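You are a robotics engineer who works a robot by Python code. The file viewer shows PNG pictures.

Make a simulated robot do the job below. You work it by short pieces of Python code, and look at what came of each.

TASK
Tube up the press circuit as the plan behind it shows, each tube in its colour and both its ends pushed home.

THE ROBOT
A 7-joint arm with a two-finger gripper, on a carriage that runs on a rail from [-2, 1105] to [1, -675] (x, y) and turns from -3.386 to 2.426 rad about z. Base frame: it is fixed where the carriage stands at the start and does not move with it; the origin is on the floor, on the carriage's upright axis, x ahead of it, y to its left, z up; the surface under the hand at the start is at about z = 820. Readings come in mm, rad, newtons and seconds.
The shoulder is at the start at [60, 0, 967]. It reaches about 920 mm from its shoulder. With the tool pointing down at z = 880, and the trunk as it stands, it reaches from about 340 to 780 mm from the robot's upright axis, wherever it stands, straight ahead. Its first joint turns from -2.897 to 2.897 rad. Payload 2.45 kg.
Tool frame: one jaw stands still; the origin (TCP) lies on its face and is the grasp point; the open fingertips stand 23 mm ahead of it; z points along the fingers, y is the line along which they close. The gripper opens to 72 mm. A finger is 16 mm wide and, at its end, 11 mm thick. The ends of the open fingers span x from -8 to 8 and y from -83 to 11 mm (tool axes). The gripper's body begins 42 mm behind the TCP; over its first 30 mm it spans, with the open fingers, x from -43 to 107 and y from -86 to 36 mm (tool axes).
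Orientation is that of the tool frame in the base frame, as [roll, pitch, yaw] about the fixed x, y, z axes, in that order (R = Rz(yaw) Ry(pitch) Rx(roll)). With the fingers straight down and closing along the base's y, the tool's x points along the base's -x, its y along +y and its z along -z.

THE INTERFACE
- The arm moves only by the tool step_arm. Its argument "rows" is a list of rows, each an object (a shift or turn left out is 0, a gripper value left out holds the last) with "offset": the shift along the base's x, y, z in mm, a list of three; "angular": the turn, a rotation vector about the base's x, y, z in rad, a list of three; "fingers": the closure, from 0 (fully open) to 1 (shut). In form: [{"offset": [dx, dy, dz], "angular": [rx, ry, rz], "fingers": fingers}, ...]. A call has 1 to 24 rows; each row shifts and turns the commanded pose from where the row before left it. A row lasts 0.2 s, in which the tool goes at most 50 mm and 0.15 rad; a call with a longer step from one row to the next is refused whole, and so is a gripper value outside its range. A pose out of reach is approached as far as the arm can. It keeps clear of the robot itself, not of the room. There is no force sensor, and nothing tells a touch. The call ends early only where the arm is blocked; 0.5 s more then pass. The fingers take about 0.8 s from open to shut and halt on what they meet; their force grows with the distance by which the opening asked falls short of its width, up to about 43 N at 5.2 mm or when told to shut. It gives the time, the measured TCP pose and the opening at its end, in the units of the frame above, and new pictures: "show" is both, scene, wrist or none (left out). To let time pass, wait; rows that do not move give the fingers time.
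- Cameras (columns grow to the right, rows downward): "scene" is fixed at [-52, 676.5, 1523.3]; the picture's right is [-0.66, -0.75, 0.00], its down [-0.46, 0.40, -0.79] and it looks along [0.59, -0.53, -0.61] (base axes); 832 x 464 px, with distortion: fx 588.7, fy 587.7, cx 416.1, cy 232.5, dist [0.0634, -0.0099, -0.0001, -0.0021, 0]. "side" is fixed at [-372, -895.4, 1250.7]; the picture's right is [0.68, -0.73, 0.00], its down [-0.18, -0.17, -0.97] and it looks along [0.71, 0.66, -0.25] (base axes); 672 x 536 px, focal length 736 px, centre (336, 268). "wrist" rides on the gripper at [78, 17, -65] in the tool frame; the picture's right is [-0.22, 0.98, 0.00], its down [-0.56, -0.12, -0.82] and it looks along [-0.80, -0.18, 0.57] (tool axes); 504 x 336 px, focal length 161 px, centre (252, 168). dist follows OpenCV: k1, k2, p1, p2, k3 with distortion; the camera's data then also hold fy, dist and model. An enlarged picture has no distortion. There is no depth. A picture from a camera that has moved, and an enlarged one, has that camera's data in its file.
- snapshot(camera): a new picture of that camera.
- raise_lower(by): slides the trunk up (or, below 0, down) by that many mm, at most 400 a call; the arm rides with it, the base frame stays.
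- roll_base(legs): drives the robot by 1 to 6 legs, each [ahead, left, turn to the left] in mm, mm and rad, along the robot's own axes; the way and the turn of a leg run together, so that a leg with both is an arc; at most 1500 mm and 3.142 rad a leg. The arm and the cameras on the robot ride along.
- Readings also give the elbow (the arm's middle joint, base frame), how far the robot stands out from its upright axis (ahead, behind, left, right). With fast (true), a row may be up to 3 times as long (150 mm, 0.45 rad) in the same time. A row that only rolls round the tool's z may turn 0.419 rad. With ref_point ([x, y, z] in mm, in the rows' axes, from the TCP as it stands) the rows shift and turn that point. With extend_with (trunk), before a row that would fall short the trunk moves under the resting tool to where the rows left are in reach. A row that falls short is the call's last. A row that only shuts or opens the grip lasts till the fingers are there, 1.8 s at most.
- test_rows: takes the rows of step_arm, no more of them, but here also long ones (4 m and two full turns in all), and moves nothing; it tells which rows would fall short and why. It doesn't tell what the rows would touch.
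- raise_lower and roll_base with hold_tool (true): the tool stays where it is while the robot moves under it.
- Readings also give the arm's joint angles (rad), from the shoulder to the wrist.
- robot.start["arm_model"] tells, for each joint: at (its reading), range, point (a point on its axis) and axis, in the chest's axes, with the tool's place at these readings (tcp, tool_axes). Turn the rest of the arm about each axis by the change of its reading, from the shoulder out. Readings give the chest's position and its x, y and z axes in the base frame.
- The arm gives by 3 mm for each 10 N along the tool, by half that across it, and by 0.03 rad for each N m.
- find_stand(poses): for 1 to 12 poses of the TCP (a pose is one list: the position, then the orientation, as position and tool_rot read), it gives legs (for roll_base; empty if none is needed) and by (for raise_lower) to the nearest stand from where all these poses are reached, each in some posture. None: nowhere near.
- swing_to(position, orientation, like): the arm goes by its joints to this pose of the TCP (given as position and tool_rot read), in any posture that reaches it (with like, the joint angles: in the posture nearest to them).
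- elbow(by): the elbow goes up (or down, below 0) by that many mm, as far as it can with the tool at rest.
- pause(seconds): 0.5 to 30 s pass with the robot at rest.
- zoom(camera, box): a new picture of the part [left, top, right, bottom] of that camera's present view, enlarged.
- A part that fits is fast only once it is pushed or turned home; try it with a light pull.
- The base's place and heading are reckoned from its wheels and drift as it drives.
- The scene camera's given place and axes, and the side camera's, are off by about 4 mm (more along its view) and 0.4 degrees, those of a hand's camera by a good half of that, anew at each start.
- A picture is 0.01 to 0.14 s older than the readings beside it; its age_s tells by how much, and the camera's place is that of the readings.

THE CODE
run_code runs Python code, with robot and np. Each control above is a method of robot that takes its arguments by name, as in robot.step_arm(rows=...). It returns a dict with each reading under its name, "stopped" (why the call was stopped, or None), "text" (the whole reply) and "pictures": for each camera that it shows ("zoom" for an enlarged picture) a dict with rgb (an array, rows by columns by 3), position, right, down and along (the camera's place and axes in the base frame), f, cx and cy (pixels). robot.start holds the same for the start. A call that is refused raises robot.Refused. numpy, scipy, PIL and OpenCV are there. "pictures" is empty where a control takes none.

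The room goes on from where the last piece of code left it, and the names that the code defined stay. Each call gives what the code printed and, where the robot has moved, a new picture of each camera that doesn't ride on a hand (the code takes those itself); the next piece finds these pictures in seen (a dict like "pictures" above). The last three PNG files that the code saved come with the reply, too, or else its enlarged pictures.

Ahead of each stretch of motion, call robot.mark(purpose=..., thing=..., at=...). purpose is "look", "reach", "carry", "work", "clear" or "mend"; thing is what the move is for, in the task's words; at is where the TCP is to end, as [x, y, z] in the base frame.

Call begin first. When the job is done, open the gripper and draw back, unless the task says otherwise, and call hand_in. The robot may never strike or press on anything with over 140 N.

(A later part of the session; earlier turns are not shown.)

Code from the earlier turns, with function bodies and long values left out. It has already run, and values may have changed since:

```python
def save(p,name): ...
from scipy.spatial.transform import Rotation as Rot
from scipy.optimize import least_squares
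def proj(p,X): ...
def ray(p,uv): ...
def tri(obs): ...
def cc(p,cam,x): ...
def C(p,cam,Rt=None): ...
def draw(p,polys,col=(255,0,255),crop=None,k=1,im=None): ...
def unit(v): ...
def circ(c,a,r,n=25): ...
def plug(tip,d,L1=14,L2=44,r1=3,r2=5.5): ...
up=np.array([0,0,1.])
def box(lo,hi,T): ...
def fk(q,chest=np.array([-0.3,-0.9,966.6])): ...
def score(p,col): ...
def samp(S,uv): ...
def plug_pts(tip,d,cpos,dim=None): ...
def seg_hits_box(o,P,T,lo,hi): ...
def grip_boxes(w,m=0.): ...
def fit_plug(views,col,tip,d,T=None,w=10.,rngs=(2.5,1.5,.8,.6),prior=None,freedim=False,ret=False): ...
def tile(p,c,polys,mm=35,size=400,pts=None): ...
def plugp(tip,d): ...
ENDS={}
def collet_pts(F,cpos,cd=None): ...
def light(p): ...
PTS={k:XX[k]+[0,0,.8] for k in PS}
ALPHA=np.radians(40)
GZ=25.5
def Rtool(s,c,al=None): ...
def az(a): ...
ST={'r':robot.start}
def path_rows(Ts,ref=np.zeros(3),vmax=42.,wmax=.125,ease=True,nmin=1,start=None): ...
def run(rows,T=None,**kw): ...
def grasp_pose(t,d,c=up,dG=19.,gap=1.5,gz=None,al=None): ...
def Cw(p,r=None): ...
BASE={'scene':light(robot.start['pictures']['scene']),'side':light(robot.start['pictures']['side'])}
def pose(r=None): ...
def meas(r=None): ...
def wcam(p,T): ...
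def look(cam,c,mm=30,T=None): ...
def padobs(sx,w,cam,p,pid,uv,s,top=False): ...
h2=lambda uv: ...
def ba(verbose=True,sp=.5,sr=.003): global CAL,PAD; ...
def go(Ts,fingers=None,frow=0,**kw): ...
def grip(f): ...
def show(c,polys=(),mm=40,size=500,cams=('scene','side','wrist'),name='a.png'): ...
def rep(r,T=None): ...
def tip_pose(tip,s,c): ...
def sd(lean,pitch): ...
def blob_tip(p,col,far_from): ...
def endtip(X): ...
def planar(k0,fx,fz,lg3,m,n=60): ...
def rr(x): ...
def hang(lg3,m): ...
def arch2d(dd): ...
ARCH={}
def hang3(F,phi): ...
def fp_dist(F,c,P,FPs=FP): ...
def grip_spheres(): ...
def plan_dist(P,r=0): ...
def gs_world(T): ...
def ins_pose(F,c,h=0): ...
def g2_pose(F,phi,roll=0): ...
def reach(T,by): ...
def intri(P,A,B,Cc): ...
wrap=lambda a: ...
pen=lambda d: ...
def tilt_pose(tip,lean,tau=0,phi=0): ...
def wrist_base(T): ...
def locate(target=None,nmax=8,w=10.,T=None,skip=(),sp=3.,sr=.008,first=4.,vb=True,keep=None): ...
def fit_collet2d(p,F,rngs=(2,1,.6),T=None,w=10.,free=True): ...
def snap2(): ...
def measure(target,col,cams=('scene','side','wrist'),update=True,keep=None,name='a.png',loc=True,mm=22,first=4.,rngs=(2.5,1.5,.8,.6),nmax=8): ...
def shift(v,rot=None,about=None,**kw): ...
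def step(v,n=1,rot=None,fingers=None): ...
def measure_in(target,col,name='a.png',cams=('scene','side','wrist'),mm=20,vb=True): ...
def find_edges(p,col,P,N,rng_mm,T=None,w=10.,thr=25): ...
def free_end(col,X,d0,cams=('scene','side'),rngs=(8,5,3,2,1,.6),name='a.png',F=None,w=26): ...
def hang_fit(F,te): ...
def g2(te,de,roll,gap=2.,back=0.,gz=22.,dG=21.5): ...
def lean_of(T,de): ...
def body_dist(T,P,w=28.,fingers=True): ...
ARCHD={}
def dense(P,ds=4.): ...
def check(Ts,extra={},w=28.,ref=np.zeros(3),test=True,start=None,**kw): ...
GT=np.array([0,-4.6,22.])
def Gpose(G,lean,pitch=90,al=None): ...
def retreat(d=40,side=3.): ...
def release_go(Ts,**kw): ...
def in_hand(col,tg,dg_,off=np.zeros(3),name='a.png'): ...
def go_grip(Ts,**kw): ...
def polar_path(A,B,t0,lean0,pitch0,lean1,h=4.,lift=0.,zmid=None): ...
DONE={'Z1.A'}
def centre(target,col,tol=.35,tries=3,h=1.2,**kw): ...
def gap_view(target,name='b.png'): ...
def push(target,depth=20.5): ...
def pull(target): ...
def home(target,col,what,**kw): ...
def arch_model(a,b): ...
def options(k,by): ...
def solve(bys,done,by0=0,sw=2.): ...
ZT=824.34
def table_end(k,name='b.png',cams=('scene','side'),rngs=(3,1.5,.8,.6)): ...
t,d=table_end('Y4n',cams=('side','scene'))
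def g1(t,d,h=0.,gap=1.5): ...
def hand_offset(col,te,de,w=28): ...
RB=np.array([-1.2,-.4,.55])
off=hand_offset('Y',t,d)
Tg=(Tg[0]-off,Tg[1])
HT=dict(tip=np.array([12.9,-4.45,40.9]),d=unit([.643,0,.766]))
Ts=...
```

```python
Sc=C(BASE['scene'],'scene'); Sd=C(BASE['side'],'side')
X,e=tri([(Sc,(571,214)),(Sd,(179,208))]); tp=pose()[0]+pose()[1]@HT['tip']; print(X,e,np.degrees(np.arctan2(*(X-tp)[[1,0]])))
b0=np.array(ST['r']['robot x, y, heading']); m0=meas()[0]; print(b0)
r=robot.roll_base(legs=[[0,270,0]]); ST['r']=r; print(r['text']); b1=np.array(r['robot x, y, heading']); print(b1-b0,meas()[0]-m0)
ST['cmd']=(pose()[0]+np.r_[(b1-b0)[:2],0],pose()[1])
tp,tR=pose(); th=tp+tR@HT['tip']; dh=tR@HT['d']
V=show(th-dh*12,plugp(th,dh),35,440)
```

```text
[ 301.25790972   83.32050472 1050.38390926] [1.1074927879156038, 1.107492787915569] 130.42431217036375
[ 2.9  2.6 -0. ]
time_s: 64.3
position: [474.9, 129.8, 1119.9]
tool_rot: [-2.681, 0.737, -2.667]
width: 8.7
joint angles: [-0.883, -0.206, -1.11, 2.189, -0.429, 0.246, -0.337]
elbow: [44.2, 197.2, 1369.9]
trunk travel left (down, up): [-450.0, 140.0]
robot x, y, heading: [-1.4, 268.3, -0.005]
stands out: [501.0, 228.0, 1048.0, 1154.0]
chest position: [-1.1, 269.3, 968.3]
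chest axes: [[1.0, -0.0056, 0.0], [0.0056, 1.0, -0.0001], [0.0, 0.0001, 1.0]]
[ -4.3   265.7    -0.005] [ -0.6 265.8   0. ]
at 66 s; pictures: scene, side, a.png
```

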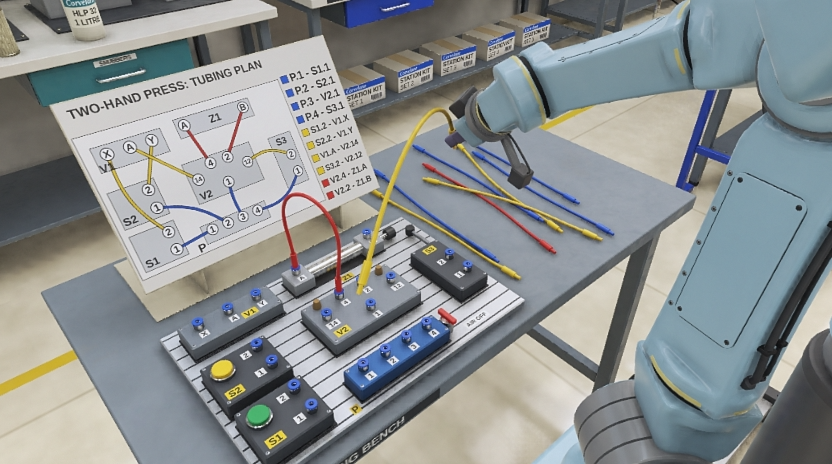

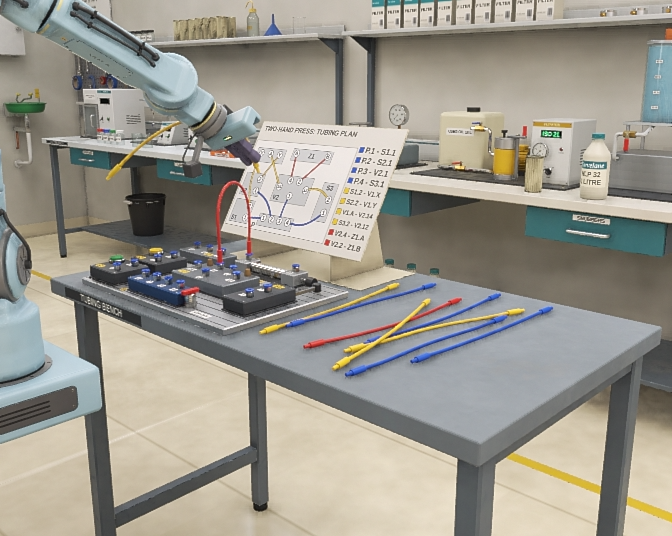

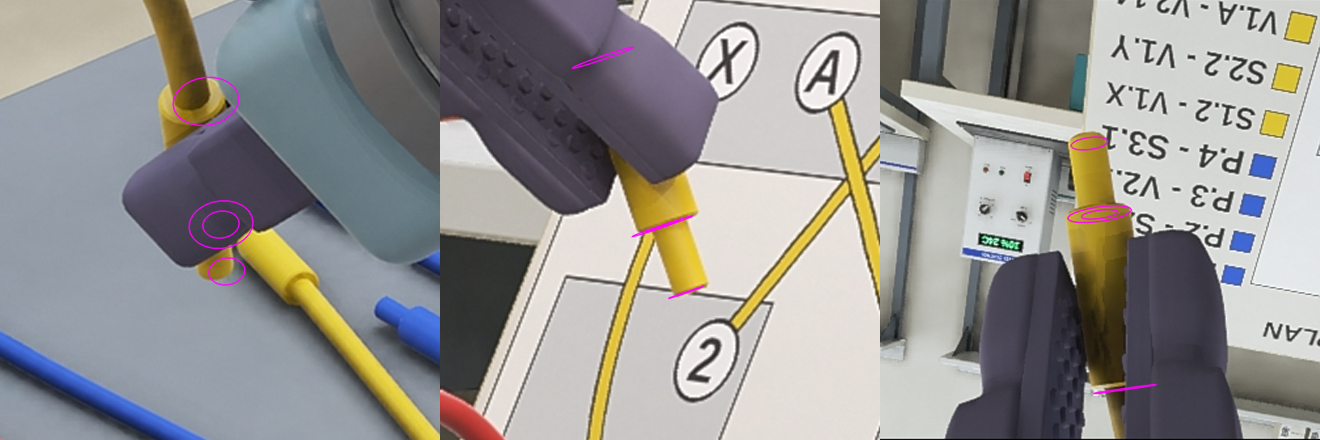

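```python
ST['cmd']=(pose()[0],Rot.from_rotvec([0,0,-.0056]).as_matrix()@pose()[1])
def hand_by_wrist(col):
    tp,tR=pose(); th=tp+tR@HT['tip']; dh=tR@HT['d']; p=look('wrist',th-dh*15,28,pose()); v=unit(th-dh*20-p['position'])
    t2,d2,i=fit_plug([p],col,th,dh,T=pose(),w=9,rngs=(2.5,1.5,.8,.6),prior=lambda a,b:np.r_[(b-dh)/.01,np.ones(6)*((a-b*20-(th-dh*20))@v)/.03])
    HT.update(tip=tR.T@(t2-tp),d=tR.T@d2); print('in hand',HT['tip'].round(2),HT['d'].round(3),i['n'],i['rms'])
hand_by_wrist('Y'); tp,tR=pose(); th=tp+tR@HT['tip']; dh=tR@HT['d']
t2,d2,i=fit_plug(V[:2],'Y',th+[2,.8,0],dh,T=(tp+[2,.8,0],tR),w=9,rngs=(2,1,.6),prior=lambda a,b:(b-dh)/.005); print(t2-th,i)
ST['cmd']=(tp+(t2-th)*[1,1,0],tR); RB=np.r_[(meas()[0]-pose()[0])[:2],.55]; print(RB)
X,e=tri([(Sc,(360,293)),(Sd,(108,177))]); print(X,e,np.degrees(np.arctan2(*(X-t2)[[1,0]])))
```

```text
in hand [14.1  -4.53 40.73] [0.676 0.009 0.737] [38] 0.44
[2.80771947 1.29177172 0.67299356] {'n': [16, 37], 'rms': 0.32, 'sd': [0.05, 0.06, 0.05, 0.0, 0.0]}
[-1.15975894 -0.53771016  0.55      ]
[ 357.37991059  401.58372092 1064.02340708] [1.771772032985341, 1.7717720329853526] 116.17252690397358
at 67 s; pictures: 336_zoom.png
```

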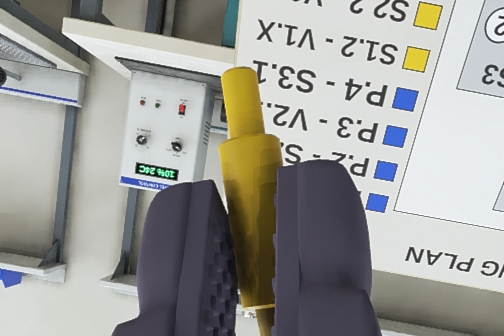

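```python
HT=dict(tip=np.array([13.3,-4.55,41.4]),d=unit([.645,0.003,.764])); F=PTS['V1.Y']
Ts=[tilt_pose([555,320,1085],184,18,95),tilt_pose([618,432,1025],178,10,95),tilt_pose(F+[-2,8,45],177,2,95),tilt_pose(F+[0,0,4],177)]
if check(Ts,w=9,ref=HT['tip']):
    go(Ts,ref=HT['tip']); t2,d2=measure('V1.Y','Y',keep=False)
```

```text
14 rows; plan 108; lowest 897; r1 24(body@100%)
every row is in reach
t 70.5 pos [620.9 418.1 922.2] w 8.7 q [-0.71, 0.6, -0.49, 1.94, -0.63, 0.01, 1.05] err [0.3 0.8 2.6] [-0.002  0.002  0.   ] 
locate: shift [0.42 0.9  0.74] turn [-0.0014 -0.0042  0.0017] sd [0.33 0.08 0.14] | V1.Y:1.1 V1.A:0.8 V1.X:0.2 Z1.A:0.4 | out ['Z1.B']
tip - V1.Y: [-0.39  0.92  5.04] dir [-0.005 -0.006 -1.   ] {'n': [0, 33, 34], 'rms': 0.4, 'sd': [0.1, 0.06, 0.03, 0.0, 0.01]} 
  in hand [13.91 -4.56 40.59] [ 0.652 -0.002  0.758] change [-0.99  0.04  0.23]
at 73 s; pictures: scene, side, a.png
```

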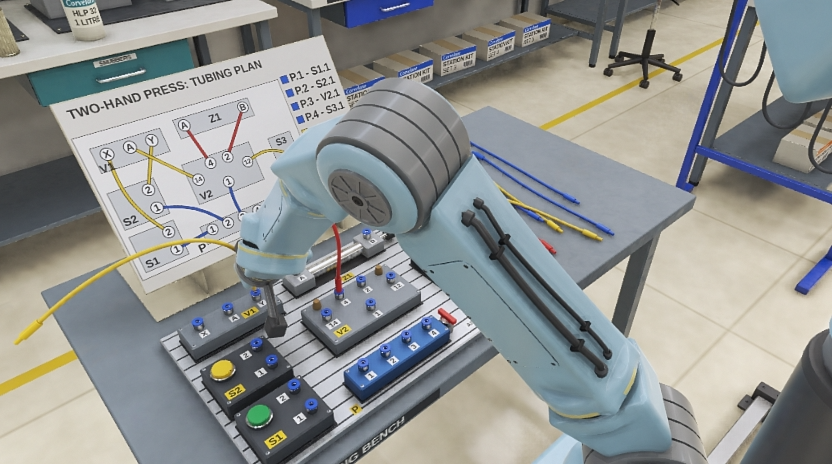

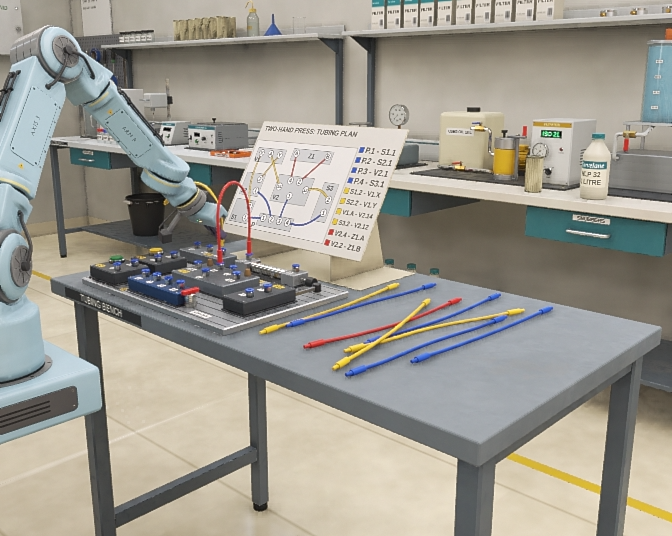

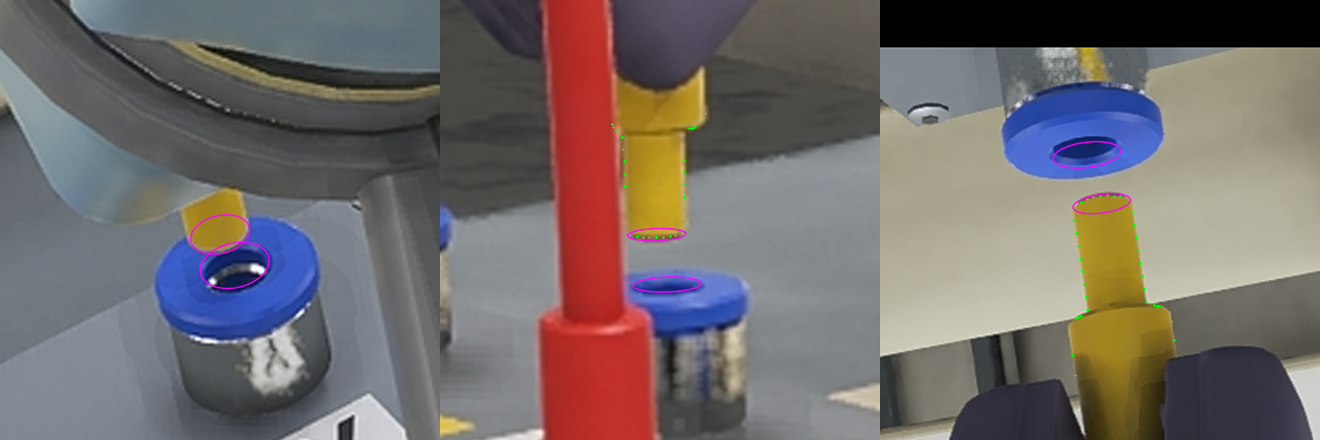

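```python
def zread():
    p=robot.snapshot(camera='wrist')['pictures']['wrist']; pm,Rm=meas(); return (pm[2]+(p['position']-Rm@[78,17,-65])[2])/2
def do_rows(rows,rot=None):
    p,R=pose(); T=(p+np.sum([r.get('offset',[0,0,0]) for r in rows],0),R if rot is None else Rot.from_rotvec(rot).as_matrix()@R); r=run(rows,T)
    ST['cmd']=T if not r['stopped'] else (meas(r)[0]-RB,T[1]); return r
def seat_depth(target):
    """depth of the held stub, from where the collar shows in the wrist picture"""
    F=PTS[target]; R=ST['est'][1]; best=None; T=(F-3*up-R@HT['tip'],R); p=look('wrist',F,22,T)
    for z in(3,0.5):
        T=(F-z*up-R@HT['tip'],R); q=wcam(p,T); uv,i=fit_collet2d(q,F,(2,1,.6),T,9)
        if best is None or i['n']>best[0]: 
            s=least_squares(lambda x:proj(wcam(light(p),(T[0]-up*x[0]+R[:,1]*x[1],R)),F)[0]-uv,[0,0]); best=(i['n'],z+s.x[0],s.x[1])
    ST['sv']=tile(p,F+[0,0,3],[],18,440); return best
def home(target,col,what):
    F=PTS[target]; t2,d2=ST['tip']; h=t2[2]-F[2]
    robot.mark(purpose='work',thing='push %s home in %s'%(what,target),at=(pose()[0]+F-11*up-t2).round(0).tolist())
    # half of the last landing's scatter is taken as chance
    lat=np.r_[(F-t2)[:2],0]; tilt=np.cross(d2,-up); rot=tilt if np.linalg.norm(tilt)>.018 else None
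    dz=max(0,h-1.8); first=shift(lat-up*dz,rot)[0]-pose()[0]; z0=zread()
    rows=[dict(offset=first.round(3).tolist(),angular=(np.zeros(3) if rot is None else rot).round(5).tolist()),dict(offset=[0,0,-1.]),dict(offset=[0,0,float(-(h-dz-1+4.5))])]
    r=do_rows(rows,rot)
    if rot is not None: ST['est']=(ST['est'][0],Rot.from_rotvec(rot).as_matrix()@ST['est'][1])
    n,dep,side=seat_depth(target); print('seated: by readings %.1f, by picture %.1f (n %d, side %.2f)'%(z0-zread()-h,dep,n,side))
    if r['stopped'] or dep<1.9 or n<18: save(ST['sv'],'b.png'); print('NOT ENTERED'); return False
    return press(target,what,z0-h)
def press(target,what,zref):
    r=do_rows([dict(offset=[0,0,-16*f]) for f in(.4,.35,.25)]+[dict()]); got=zref-zread(); print('depth by readings %.1f'%got)
    if r['stopped'] or got<9.3: gap_view(target); print('NOT HOME'); return False
    robot.mark(purpose='work',thing='light pull on %s in %s'%(what,target),at=meas()[0].round(0).tolist())
    do_rows([dict(offset=[0,0,8.5]),dict(offset=[0,0,4.])]); print('depth under the pull %.1f'%(zref-zread())); DONE.add(target); gap_view(target); return True
home('V1.Y','Y','the yellow tube')
```

```text
t 73.5 pos [620.6 417.1 913.7] w 8.7 q [-0.72, 0.62, -0.52, 1.95, -0.61, -0.02, 1.06] err [-0.4  0.7  3.6] [-0.001 -0.002  0.002] 
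seated: by readings 2.7, by picture 2.3 (n 26, side -0.05)
t 74.4 pos [621.5 417.1 904.7] w 8.7 q [-0.76, 0.65, -0.57, 1.96, -0.58, -0.08, 1.08] err [ 0.5  0.7 10.6] [ 0.    -0.017  0.003] 
depth by readings 12.2
t 75.4 pos [620.7 416.7 904.5] w 8.7 q [-0.72, 0.63, -0.52, 1.96, -0.6, -0.04, 1.06] err [-0.3  0.3 -2.1] [-0.     0.003  0.005] 
depth under the pull 12.0
at 75 s; pictures: scene, side, b.png
```

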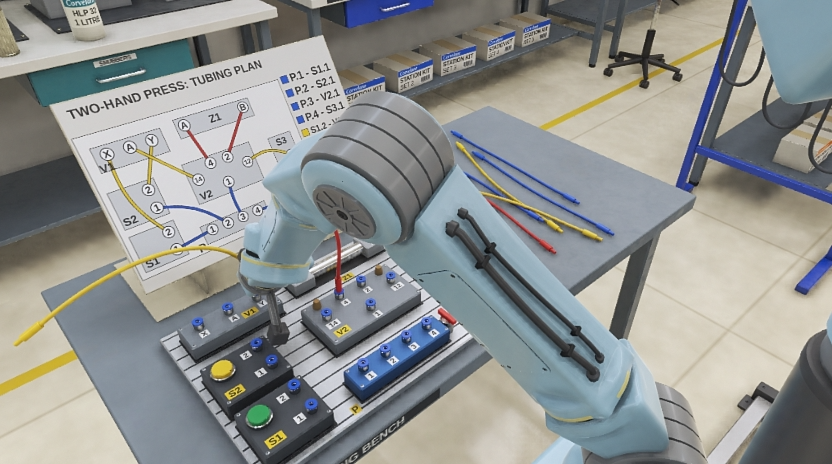

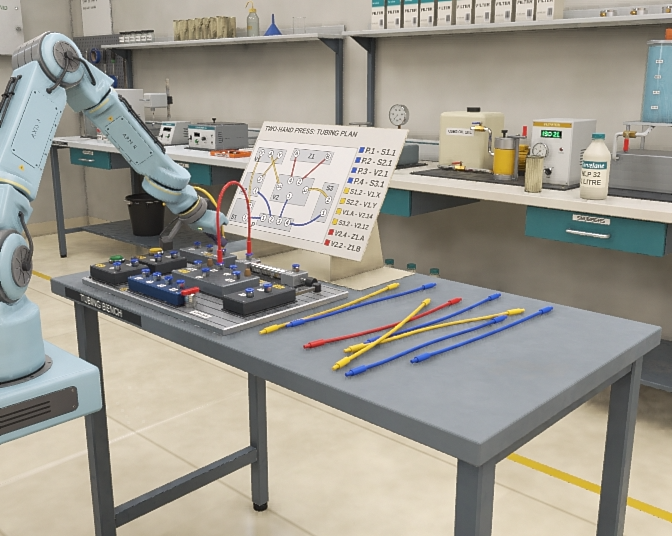

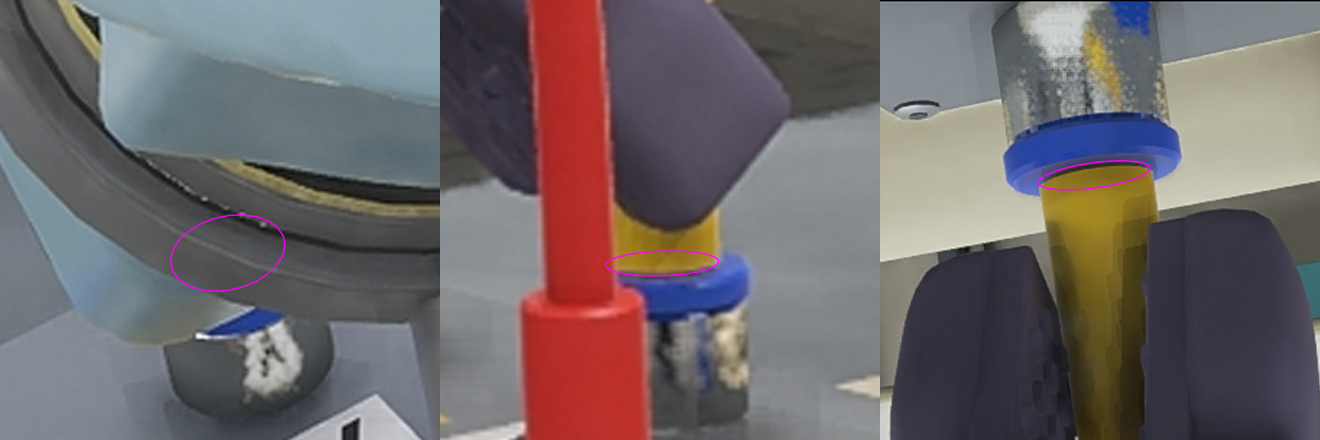

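```python
def end_from_one(cam,uv,F,col):
    b=C(BASE[cam],cam) if isinstance(cam,str) else cam; d=ray(b,uv); ss=np.linspace(100,2000,4000); P=b['position']+np.outer(ss,d)
    c=((np.linalg.norm((P-F)[:,:2],axis=1)-298)/5)**2+((P[:,2]-935)/10)**2; X=P[c.argmin()]; ph=np.degrees(np.arctan2(*(X-F)[[1,0]])); print('guess',X.round(0),'az %.0f'%ph,'misfit %.1f'%c.min())
    return X,sd(ph,28)[0]
ST.pop('est',None)
X,d0=end_from_one('scene',(15,345),F,'Y')
p=look('scene',X-d0*20,45); v=unit(X-p['position'])
te,de,i=fit_plug([p],'Y',X,d0,rngs=(6,4,2,1,.6),prior=lambda a,b:np.r_[(b-d0)/.05,np.ones(4)*((a-X)@v)/1.],ret=True); print(te,de,i['n'],i['rms'])
pw=look('wrist',te,60); print(pw is None)
save(np.hstack([tile(q,te-de*20,plugp(te,de),45,440) for q in(p,look('side',te,45),pw) if q is not None]),'a.png')
H=hang_fit(F,te); Tpre=g2(te,de,0,back=35,gap=7); ph=np.degrees(np.arctan2(*(te-F)[[1,0]]))
Ts=[retreat(14,3),retreat(45,6),Gpose([560,530,1000],150,68),(Tpre[0]+[-12,-25,45],Tpre[1]),Tpre]
check(Ts,{'hang':H[4:-6]},ref=GT)
```

```text
guess [679. 712. 940.] az 82 misfit 1.2
[679.88461018 711.69930253 940.0774439 ] [ 0.15732396  0.86372796 -0.47877257] [62] 0.31
True
19 rows; plan 106; lowest 884; r1 23(body@0%), hang 14(fix@0%)
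would fall short: row 19 (row 19: the arm is stretched; short by 17.0 mm and 0.0 rad; the last pose is in reach with the trunk moved by 50.0 mm; with extend_with the robot looks for a place from which the rows are in reach)
at 75 s; pictures: scene, side, a.png
```

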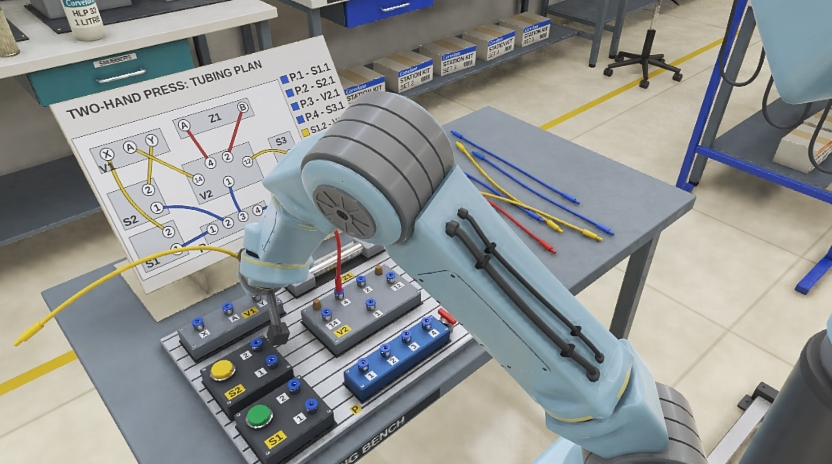

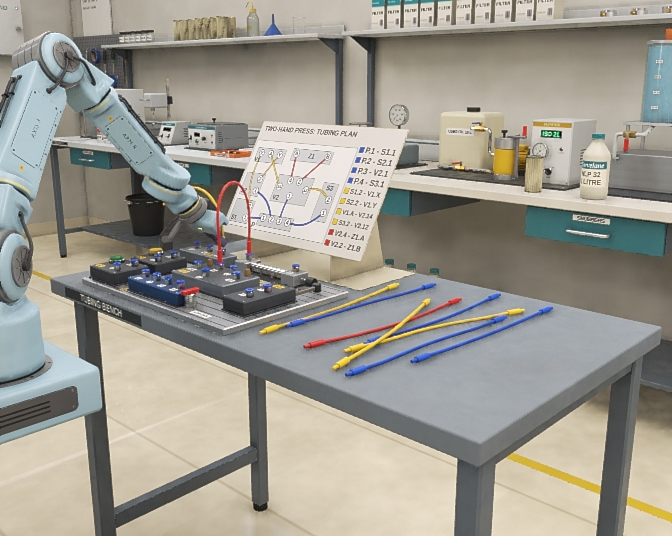

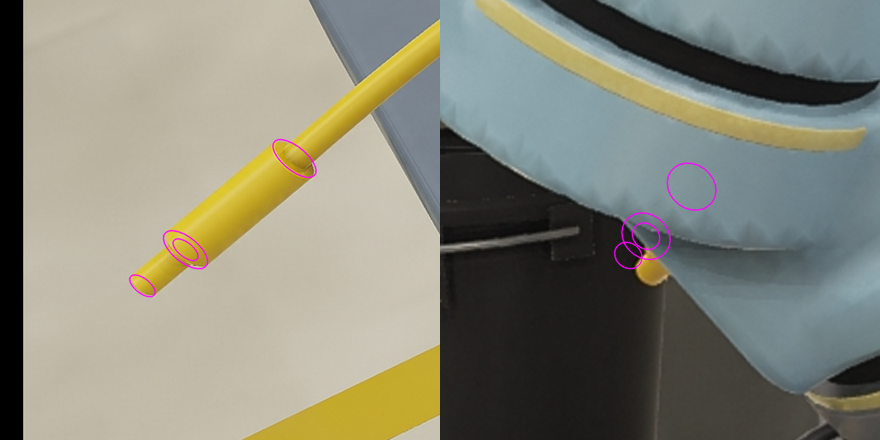

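```python
q=look('side',te,45); k_=440/(2*45*q['f']/((te-q['position'])@q['along'])); uv=proj(q,te-0*de)[0]+(np.array([211,269])-(proj(q,te)[0]-proj(q,te-de*20)[0])*k_-220)/k_
X,e=tri([(p,proj(p,te)[0]),(q,uv)]); print(X,e); te=X; de=sd(np.degrees(np.arctan2(*(X-F)[[1,0]])),28.5)[0]
H=hang_fit(F,te); RO=-30; Tpre=g2(te,de,RO,back=30,gap=6)
Ts=[retreat(14,3),retreat(45,6),Gpose([575,530,985],155,68),(Tpre[0]+[-25,-22,30],Tpre[1]),Tpre]
if check(Ts,{'hang':H[4:-6]},ref=GT):
    robot.mark(purpose='reach',thing='free end of the yellow tube',at=g2(te,de,RO)[0].round(0).tolist())
    release_go(Ts,ref=GT); te,de=free_end('Y',te,de,F=F,cams=('scene','side','wrist'),rngs=(6,4,2,1,.6))
```

```text
[685.12135857 711.85609582 936.33098573] [0.3259297045572837, 0.3259297045570079]
16 rows; plan 106; lowest 884; r1 23(body@0%), hang 14(fix@0%)
every row is in reach
t 79.9 pos [669.3 688.  995.6] w 28.3 q [-0.68, 0.84, -0.2, 1.05, 0.11, 0.86, 1.55] err [-0.9 -0.8 -1.4] [ 0.001 -0.003  0.003] 
free end [686.1 709.3 937.5] [ 0.156  0.866 -0.475] pitch 28 heading 80 az 80.6 r 302 {'n': [3, 46, 49], 'rms': 0.45, 'sd': [0.03, 0.05, 0.08, 0.0, 0.01]}
at 80 s; pictures: scene, side, a.png
```

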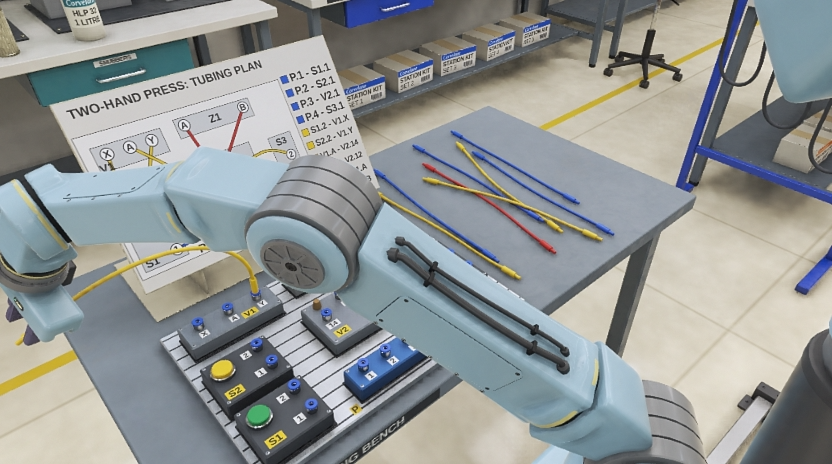

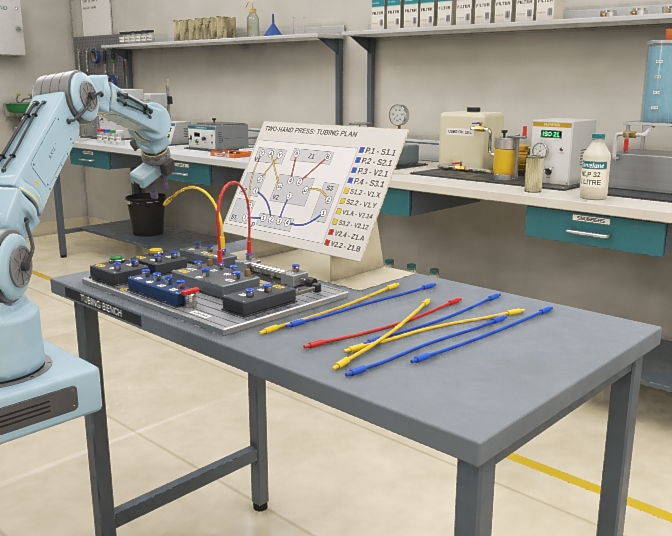

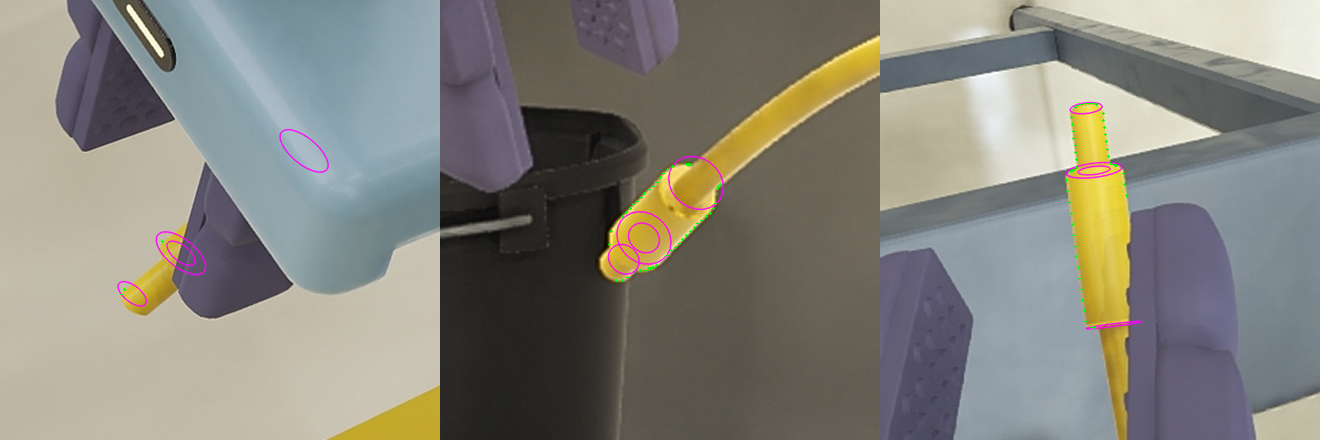

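```python
def hand_by_wrist(col,nominal):
    tp,tR=pose(); a=np.array([np.sin(ALPHA),0,np.cos(ALPHA)]); th=tp+tR@nominal; dh=tR@a; p=look('wrist',th-dh*15,30,pose()); v=unit(th-dh*20-p['position'])
    t2,d2,i=fit_plug([p],col,th,dh,T=pose(),w=9,rngs=(4,2.5,1.5,.8,.6),prior=lambda a,b:np.r_[np.repeat((b-dh)/.004,5),np.ones(8)*((a-b*20-(th-dh*20))@v)/.05],ret=True)
    HT.update(tip=tR.T@(t2-tp),d=tR.T@d2); print('in hand',HT['tip'].round(2),HT['d'].round(3),i['n'],i['rms'])
    save(tile(p,th-dh*15,plugp(t2,d2),30,440,i['E'][0][0]),'c.png'); return t2,d2,(i['n'][0]>20 and np.linalg.norm(HT['tip']-nominal)<3.5 and 7.5<ST['r']['width']<10)
NOM2=np.array([0,-4.45,22])+22*np.array([np.sin(ALPHA),0,np.cos(ALPHA)]); NOM1=np.array([0,-4.45,GZ])+19.5*np.array([np.sin(ALPHA),0,np.cos(ALPHA)])
go_grip([g2(te,de,RO,gap=1.5,dG=22)],vmax=20,ref=GT)
t2,d2,ok=hand_by_wrist('Y',NOM2)
def polar_path(A,B,t0,d0,lean1,h=4.,lift=0.,turn=None,zs=(935,928,903)):
    """tip poses that take a held free end round the fitting A to above B"""
    a0=np.degrees(np.arctan2(*(t0-A)[[1,0]])); a1=a0+wrap(np.degrees(np.arctan2(*(B-A)[[1,0]]))-a0); r0=np.linalg.norm((t0-A)[:2]); r1=np.linalg.norm((B-A)[:2]); Ts=[]
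    l0=lean_of(pose(),d0); tau0=np.degrees(np.arccos(-d0[2])); hd=np.degrees(np.arctan2(d0[1],d0[0])); dl=wrap(lean1-l0) if turn is None else turn
    for fr,fa,fp,z in((.22,.25,.35,max(t0[2],zs[0])+lift),(.62,.65,.8,zs[1]+lift),(.95,.97,1.,zs[2]+lift*.3)):
        Ts.append(tilt_pose(np.r_[(A+az(a0+(a1-a0)*fa)*(r0+(r1-r0)*fr))[:2],z],l0+dl*fa,tau0*(1-fp),hd+(a1-a0)*fa+180))
    return Ts+[tilt_pose(B+[0,0,h],lean1)]
A=F; F=PTS['S2.2']; Ts=polar_path(A,F,t2,d2,180)
if ok and check(Ts,w=9,ref=HT['tip']):
    robot.mark(purpose='carry',thing='yellow tube, second end, to S2.2',at=Ts[-1][0].round(0).tolist())
    go(Ts,ref=HT['tip']); t2,d2=measure('S2.2','Y')
```

```text
t 81.4 pos [678.  683.3 971.7] w 8.9 q [-0.66, 0.87, -0.19, 1.06, 0.14, 0.82, 1.56] err [-2.   0.1  2.1] [ 0.001 -0.001 -0.003] 
in hand [14.89 -4.33 39.54] [0.643 0.001 0.766] [38] 0.16
15 rows; plan 138; lowest 897; 
every row is in reach
t 84.9 pos [524.7 466.6 921.7] w 8.3 q [-1.19, 0.59, -0.87, 2.18, -0.77, -0.14, 1.42] err [-1.9 -1.2  2.4] [-0.001 -0.004  0.001] 
locate: shift [-0.75 -0.76  0.88] turn [-0.0037 -0.0026 -0.0019] sd [0.08 0.05 0.06] | S2.2:0.5 S2.1:1.1 V2.14:5.8 V1.X:0.4 V2.4:0.7 V2.2:0.7 | out ['Z1.A', 'Z1.B']
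tip - S2.2: [-0.97 -0.46  5.18] dir [-0.021  0.009 -1.   ] {'n': [0, 34, 34], 'rms': 0.73, 'sd': [0.27, 0.09, 0.05, 0.01, 0.02]} 
  in hand [14.98 -3.86 39.15] [0.661 0.014 0.75 ] change [-0.32  0.47  0.24]
at 85 s; pictures: scene, side, c.png, a.png
```

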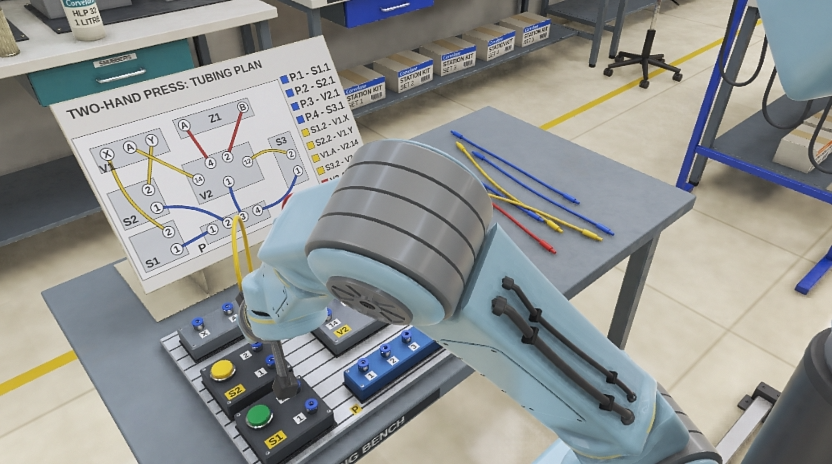

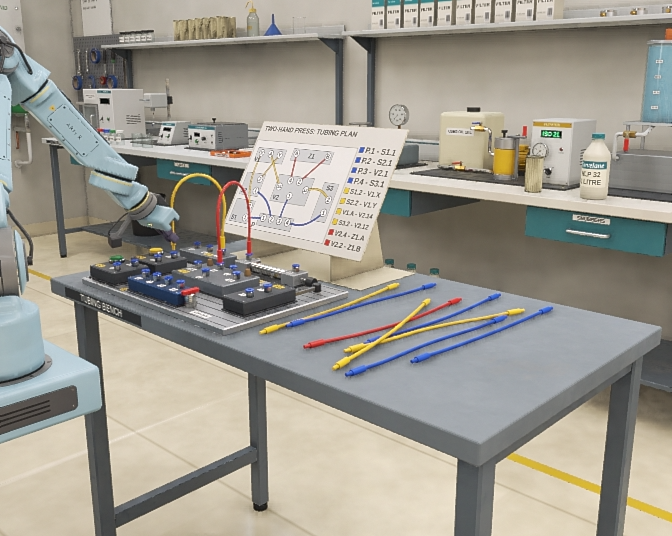

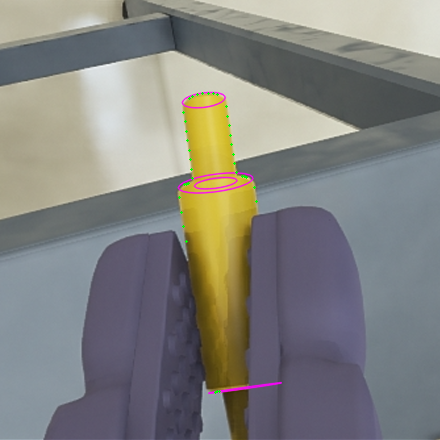

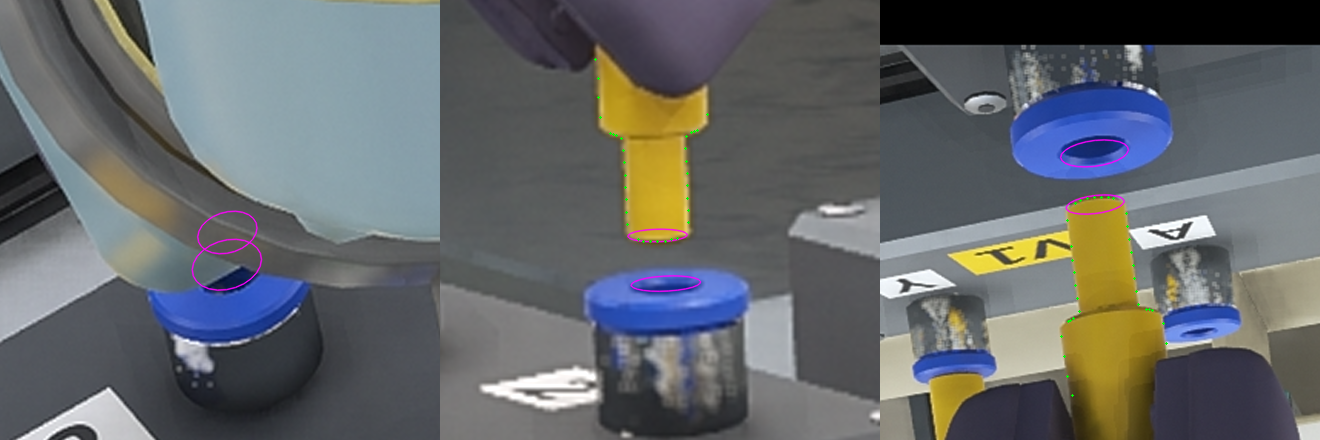

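```python
def refit(target,col,views=None,rngs=(.8,.6,.5,.4),mm=14):
    Te=ST['est']; F=PTS[target]; th,dh=ST['tip']; V=views or ST['V']; a0=Te[1]@np.array([np.sin(ALPHA),0,np.cos(ALPHA)])
    pr=lambda a,b:np.r_[(a-th)/1.5,(b-a0)/.02,np.repeat((Te[1].T@b)[1]/.006,3),np.repeat(((Te[1].T@(a-b*25-Te[0]))[1]+4.35)/.15,3)]
    t2,d2,i=fit_plug(V,col,th,dh,T=Te,w=9,ret=True,prior=pr,rngs=rngs); E=i.pop('E'); HT.update(tip=Te[1].T@(t2-Te[0]),d=Te[1].T@d2); ST['tip']=(t2,d2)
    print('tip - %s:'%target,(t2-F).round(2),'dir',d2.round(3),i,'in hand',HT['tip'].round(2),HT['d'].round(3))
    save(np.hstack([tile(p,t2-d2*4,[circ(t2,d2,2.9),circ(F,up,3.4),circ(t2-11.05*d2,d2,5.1)],mm,500,e[0]) for p,e in zip(V,E)]),'a.png'); return t2,d2
t2,d2=refit('S2.2','Y',ST['V'][1:])
```

```text
tip - S2.2: [-0.88 -0.53  5.18] dir [-0.006  0.002 -1.   ] {'n': [34, 33], 'rms': 0.77, 'sd': [0.18, 0.08, 0.04, 0.01, 0.01]} in hand [14.91 -3.93 39.21] [0.649 0.006 0.761]
at 85 s; pictures: a.png
```

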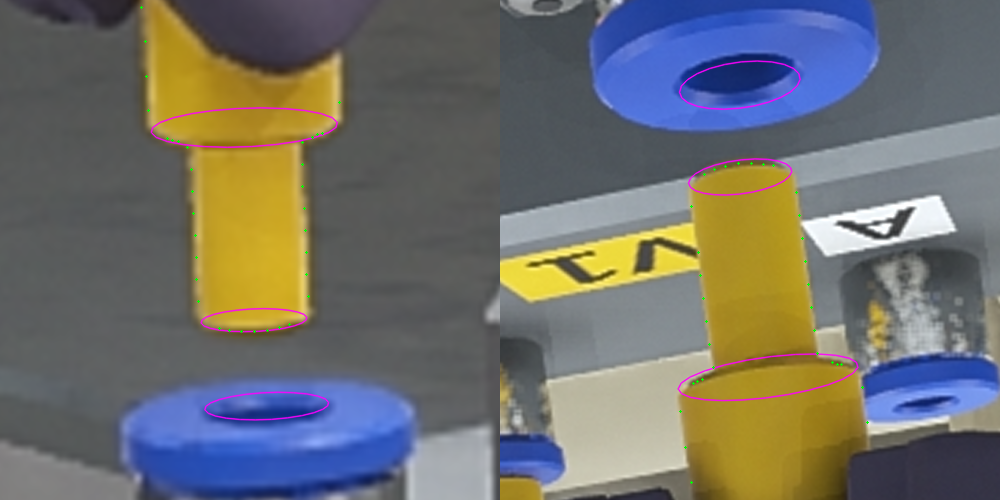

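```python
home('S2.2','Y','the yellow tube')
```

```text
t 85.8 pos [525.7 469.5 914.7] w 8.3 q [-1.2, 0.62, -0.88, 2.18, -0.74, -0.17, 1.43] err [-1.7  1.2  5.1] [ 0.001 -0.013 -0.002] 
seated: by readings 1.0, by picture 0.2 (n 31, side 2.39)
NOT ENTERED
at 86 s; pictures: scene, side, b.png
```

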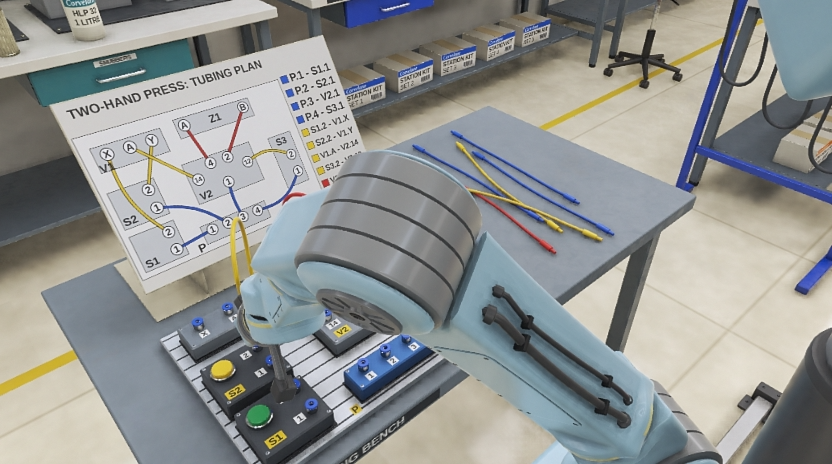

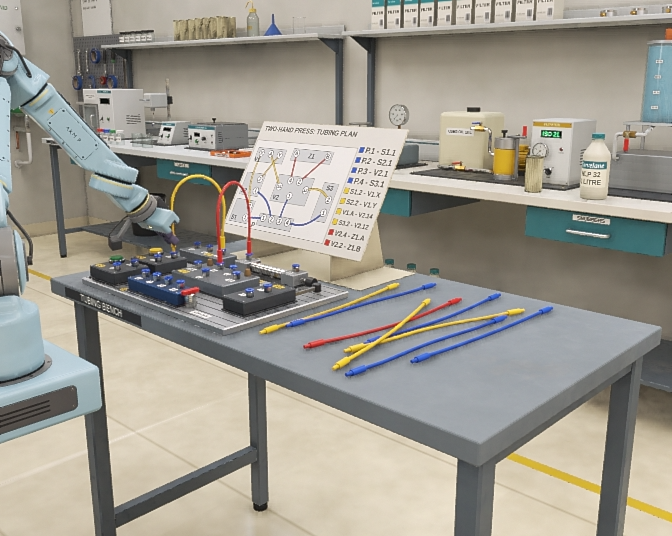

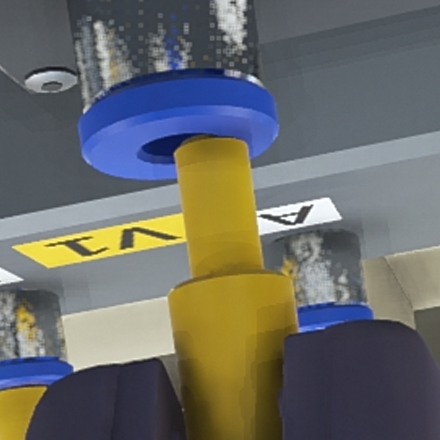

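```python
robot.mark(purpose='mend',thing='centre the yellow tube end on S2.2',at=(pose()[0]+[0,-1.3,6]).round(0).tolist())
do_rows([dict(offset=[0,0,5.]),dict(offset=[0,-1.3,1.])]); ST.pop('est',None)
t2,d2=measure('S2.2','Y',cams=('side','wrist'))
```

```text
t 86.4 pos [526.5 468.1 917.4] w 8.3 q [-1.18, 0.6, -0.86, 2.18, -0.76, -0.15, 1.42] err [-0.9  1.1  1.8] [ 0.001  0.    -0.   ] 
locate: shift [0.12 1.5  0.05] turn [-0.0004  0.0008 -0.0012] sd [0.08 0.05 0.06] | S2.2:0.8 S2.1:1.1 V2.14:5.8 V1.X:0.3 V2.4:1.0 V2.2:0.4 | out ['Z1.A', 'Z1.B']
tip - S2.2: [0.6  1.09 0.52] dir [-0.026  0.001 -1.   ] {'n': [34, 33], 'rms': 0.44, 'sd': [0.15, 0.07, 0.04, 0.01, 0.01]} 
  in hand [15.08 -3.94 39.18] [0.662 0.002 0.75 ] change [-0.15 -0.01 -0.09]
at 86 s; pictures: scene, side, a.png
```

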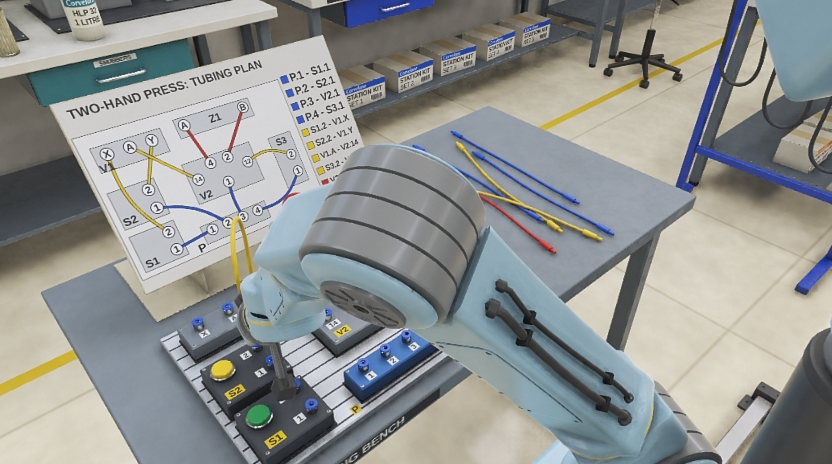

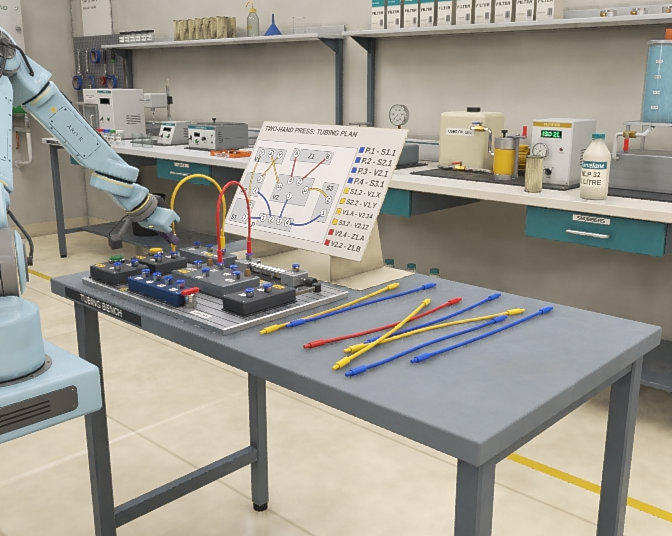

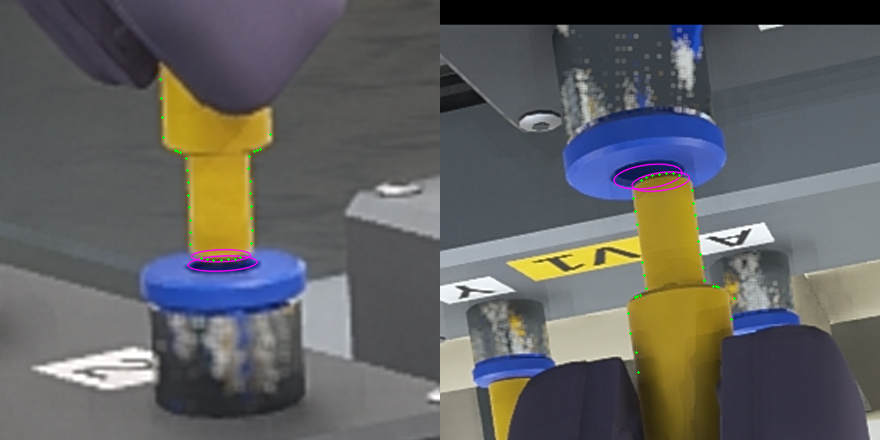

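```python
def home(target,col,what,tol=.5,tries=3,**kw):
    F=PTS[target]; t2,d2=ST['tip']
    robot.mark(purpose='work',thing='push %s home in %s'%(what,target),at=(pose()[0]+F-11*up-t2).round(0).tolist())
    for it in range(tries+1):
        h=t2[2]-F[2]; e=np.linalg.norm((t2-F)[:2])
        if e<tol and h<2.6: break
        if it==tries:
            if e>.8: print('NOT CENTRED'); return False
            break
        tilt=np.cross(d2,-up); rot=tilt*.8 if np.linalg.norm(tilt)>.035 else None
        v=np.r_[(F-t2)[:2]*(1 if it==0 else .85),min(0,1.2-h) if h>.3 else .8-h]
        first=shift(v,rot)[0]-pose()[0]; do_rows([dict(offset=first.round(3).tolist(),angular=(np.zeros(3) if rot is None else rot).round(5).tolist())],rot); ST.pop('est',None)
        t2,d2=measure(target,col,**kw)
    z0=zread(); lat=(F-t2)*.6
    r=do_rows([dict(offset=[round(float(lat[0]),3),round(float(lat[1]),3),float(-h-1)]),dict(offset=[0,0,-3.5])])
    n,dep,side=seat_depth(target); print('seated: by readings %.1f, by picture %.1f (n %d, side %.2f)'%(z0-zread()-h,dep,n,side))
    if r['stopped'] or dep<1.6 or n<18: save(ST['sv'],'b.png'); print('NOT ENTERED'); ST['zref']=z0-h; return False
    return press(target,what,z0-h)
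home('S2.2','Y','the yellow tube',cams=('side','wrist'))
```

```text
t 86.8 pos [526.8 467.6 916.6] w 8.3 q [-1.18, 0.6, -0.86, 2.18, -0.76, -0.16, 1.42] err [-0.   1.7  1. ] [ 0.001  0.    -0.   ] 
locate: shift [-0.06  0.75  0.13] turn [-0.0001  0.0018 -0.0011] sd [0.07 0.04 0.05] | S2.2:0.6 S2.1:0.8 V2.14:5.9 V1.X:0.1 V2.4:2.4 V2.2:0.7 Z1.A:0.4 | out ['Z1.B']
tip - S2.2: [-0.34 -0.71  0.64] dir [-0.02  -0.001 -1.   ] {'n': [34, 35], 'rms': 0.56, 'sd': [0.14, 0.08, 0.04, 0.01, 0.01]} 
  in hand [15.13 -3.91 39.06] [ 0.657 -0.     0.754] change [-0.12  0.02  0.06]
t 87.1 pos [526.8 467.6 916.6] w 8.3 q [-1.18, 0.6, -0.86, 2.18, -0.76, -0.15, 1.42] err [-0.3  1.1  1. ] [ 0.001  0.    -0.   ] 
locate: shift [-0.24  0.01  0.15] turn [-0.0001  0.0016 -0.0012] sd [0.08 0.05 0.06] | S2.2:0.3 S2.1:0.9 V2.14:5.9 V1.X:0.3 V2.4:1.2 V2.2:0.3 | out ['Z1.A', 'Z1.B']
tip - S2.2: [-0.08 -0.88  0.6 ] dir [-0.023 -0.002 -1.   ] {'n': [34, 35], 'rms': 0.51, 'sd': [0.13, 0.08, 0.04, 0.01, 0.01]} 
  in hand [15.06 -3.94 39.21] [ 0.659 -0.001  0.752] change [ 0.15 -0.03 -0.07]
t 87.6 pos [525.2 468.  916.2] w 8.3 q [-1.18, 0.6, -0.86, 2.18, -0.76, -0.15, 1.42] err [-2.   0.7  0.6] [ 0.001  0.    -0.   ] 
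locate: shift [-0.45  0.72  0.23] turn [-0.0001  0.0014 -0.0014] sd [0.08 0.05 0.06] | S2.2:0.6 S2.1:1.0 V2.14:6.0 V1.X:0.3 V2.4:1.3 V2.2:0.2 | out ['Z1.A', 'Z1.B']
tip - S2.2: [0.11 0.5  0.58] dir [-0.026 -0.    -1.   ] {'n': [34, 34], 'rms': 0.54, 'sd': [0.14, 0.07, 0.04, 0.01, 0.01]} 
  in hand [14.88 -4.02 39.49] [0.662 0.001 0.75 ] change [ 0.33 -0.08 -0.1 ]
t 88.4 pos [526.4 466.6 914.2] w 8.3 q [-1.19, 0.62, -0.87, 2.19, -0.74, -0.18, 1.42] err [-0.7 -0.4  3.7] [ 0.004 -0.004 -0.001] 
seated: by readings 1.9, by picture 2.6 (n 29, side -0.09)
t 89.5 pos [525.6 467.6 903.9] w 8.3 q [-1.22, 0.66, -0.91, 2.2, -0.68, -0.24, 1.42] err [-1.5  0.6  9.4] [ 0.004 -0.016  0.001] 
depth by readings 12.6
t 90.2 pos [527.4 467.3 904.6] w 8.3 q [-1.18, 0.63, -0.87, 2.19, -0.72, -0.19, 1.41] err [ 0.3  0.3 -2.4] [-0.     0.003  0.   ] 
depth under the pull 11.9
at 90 s; pictures: scene, side, a.png, b.png
```

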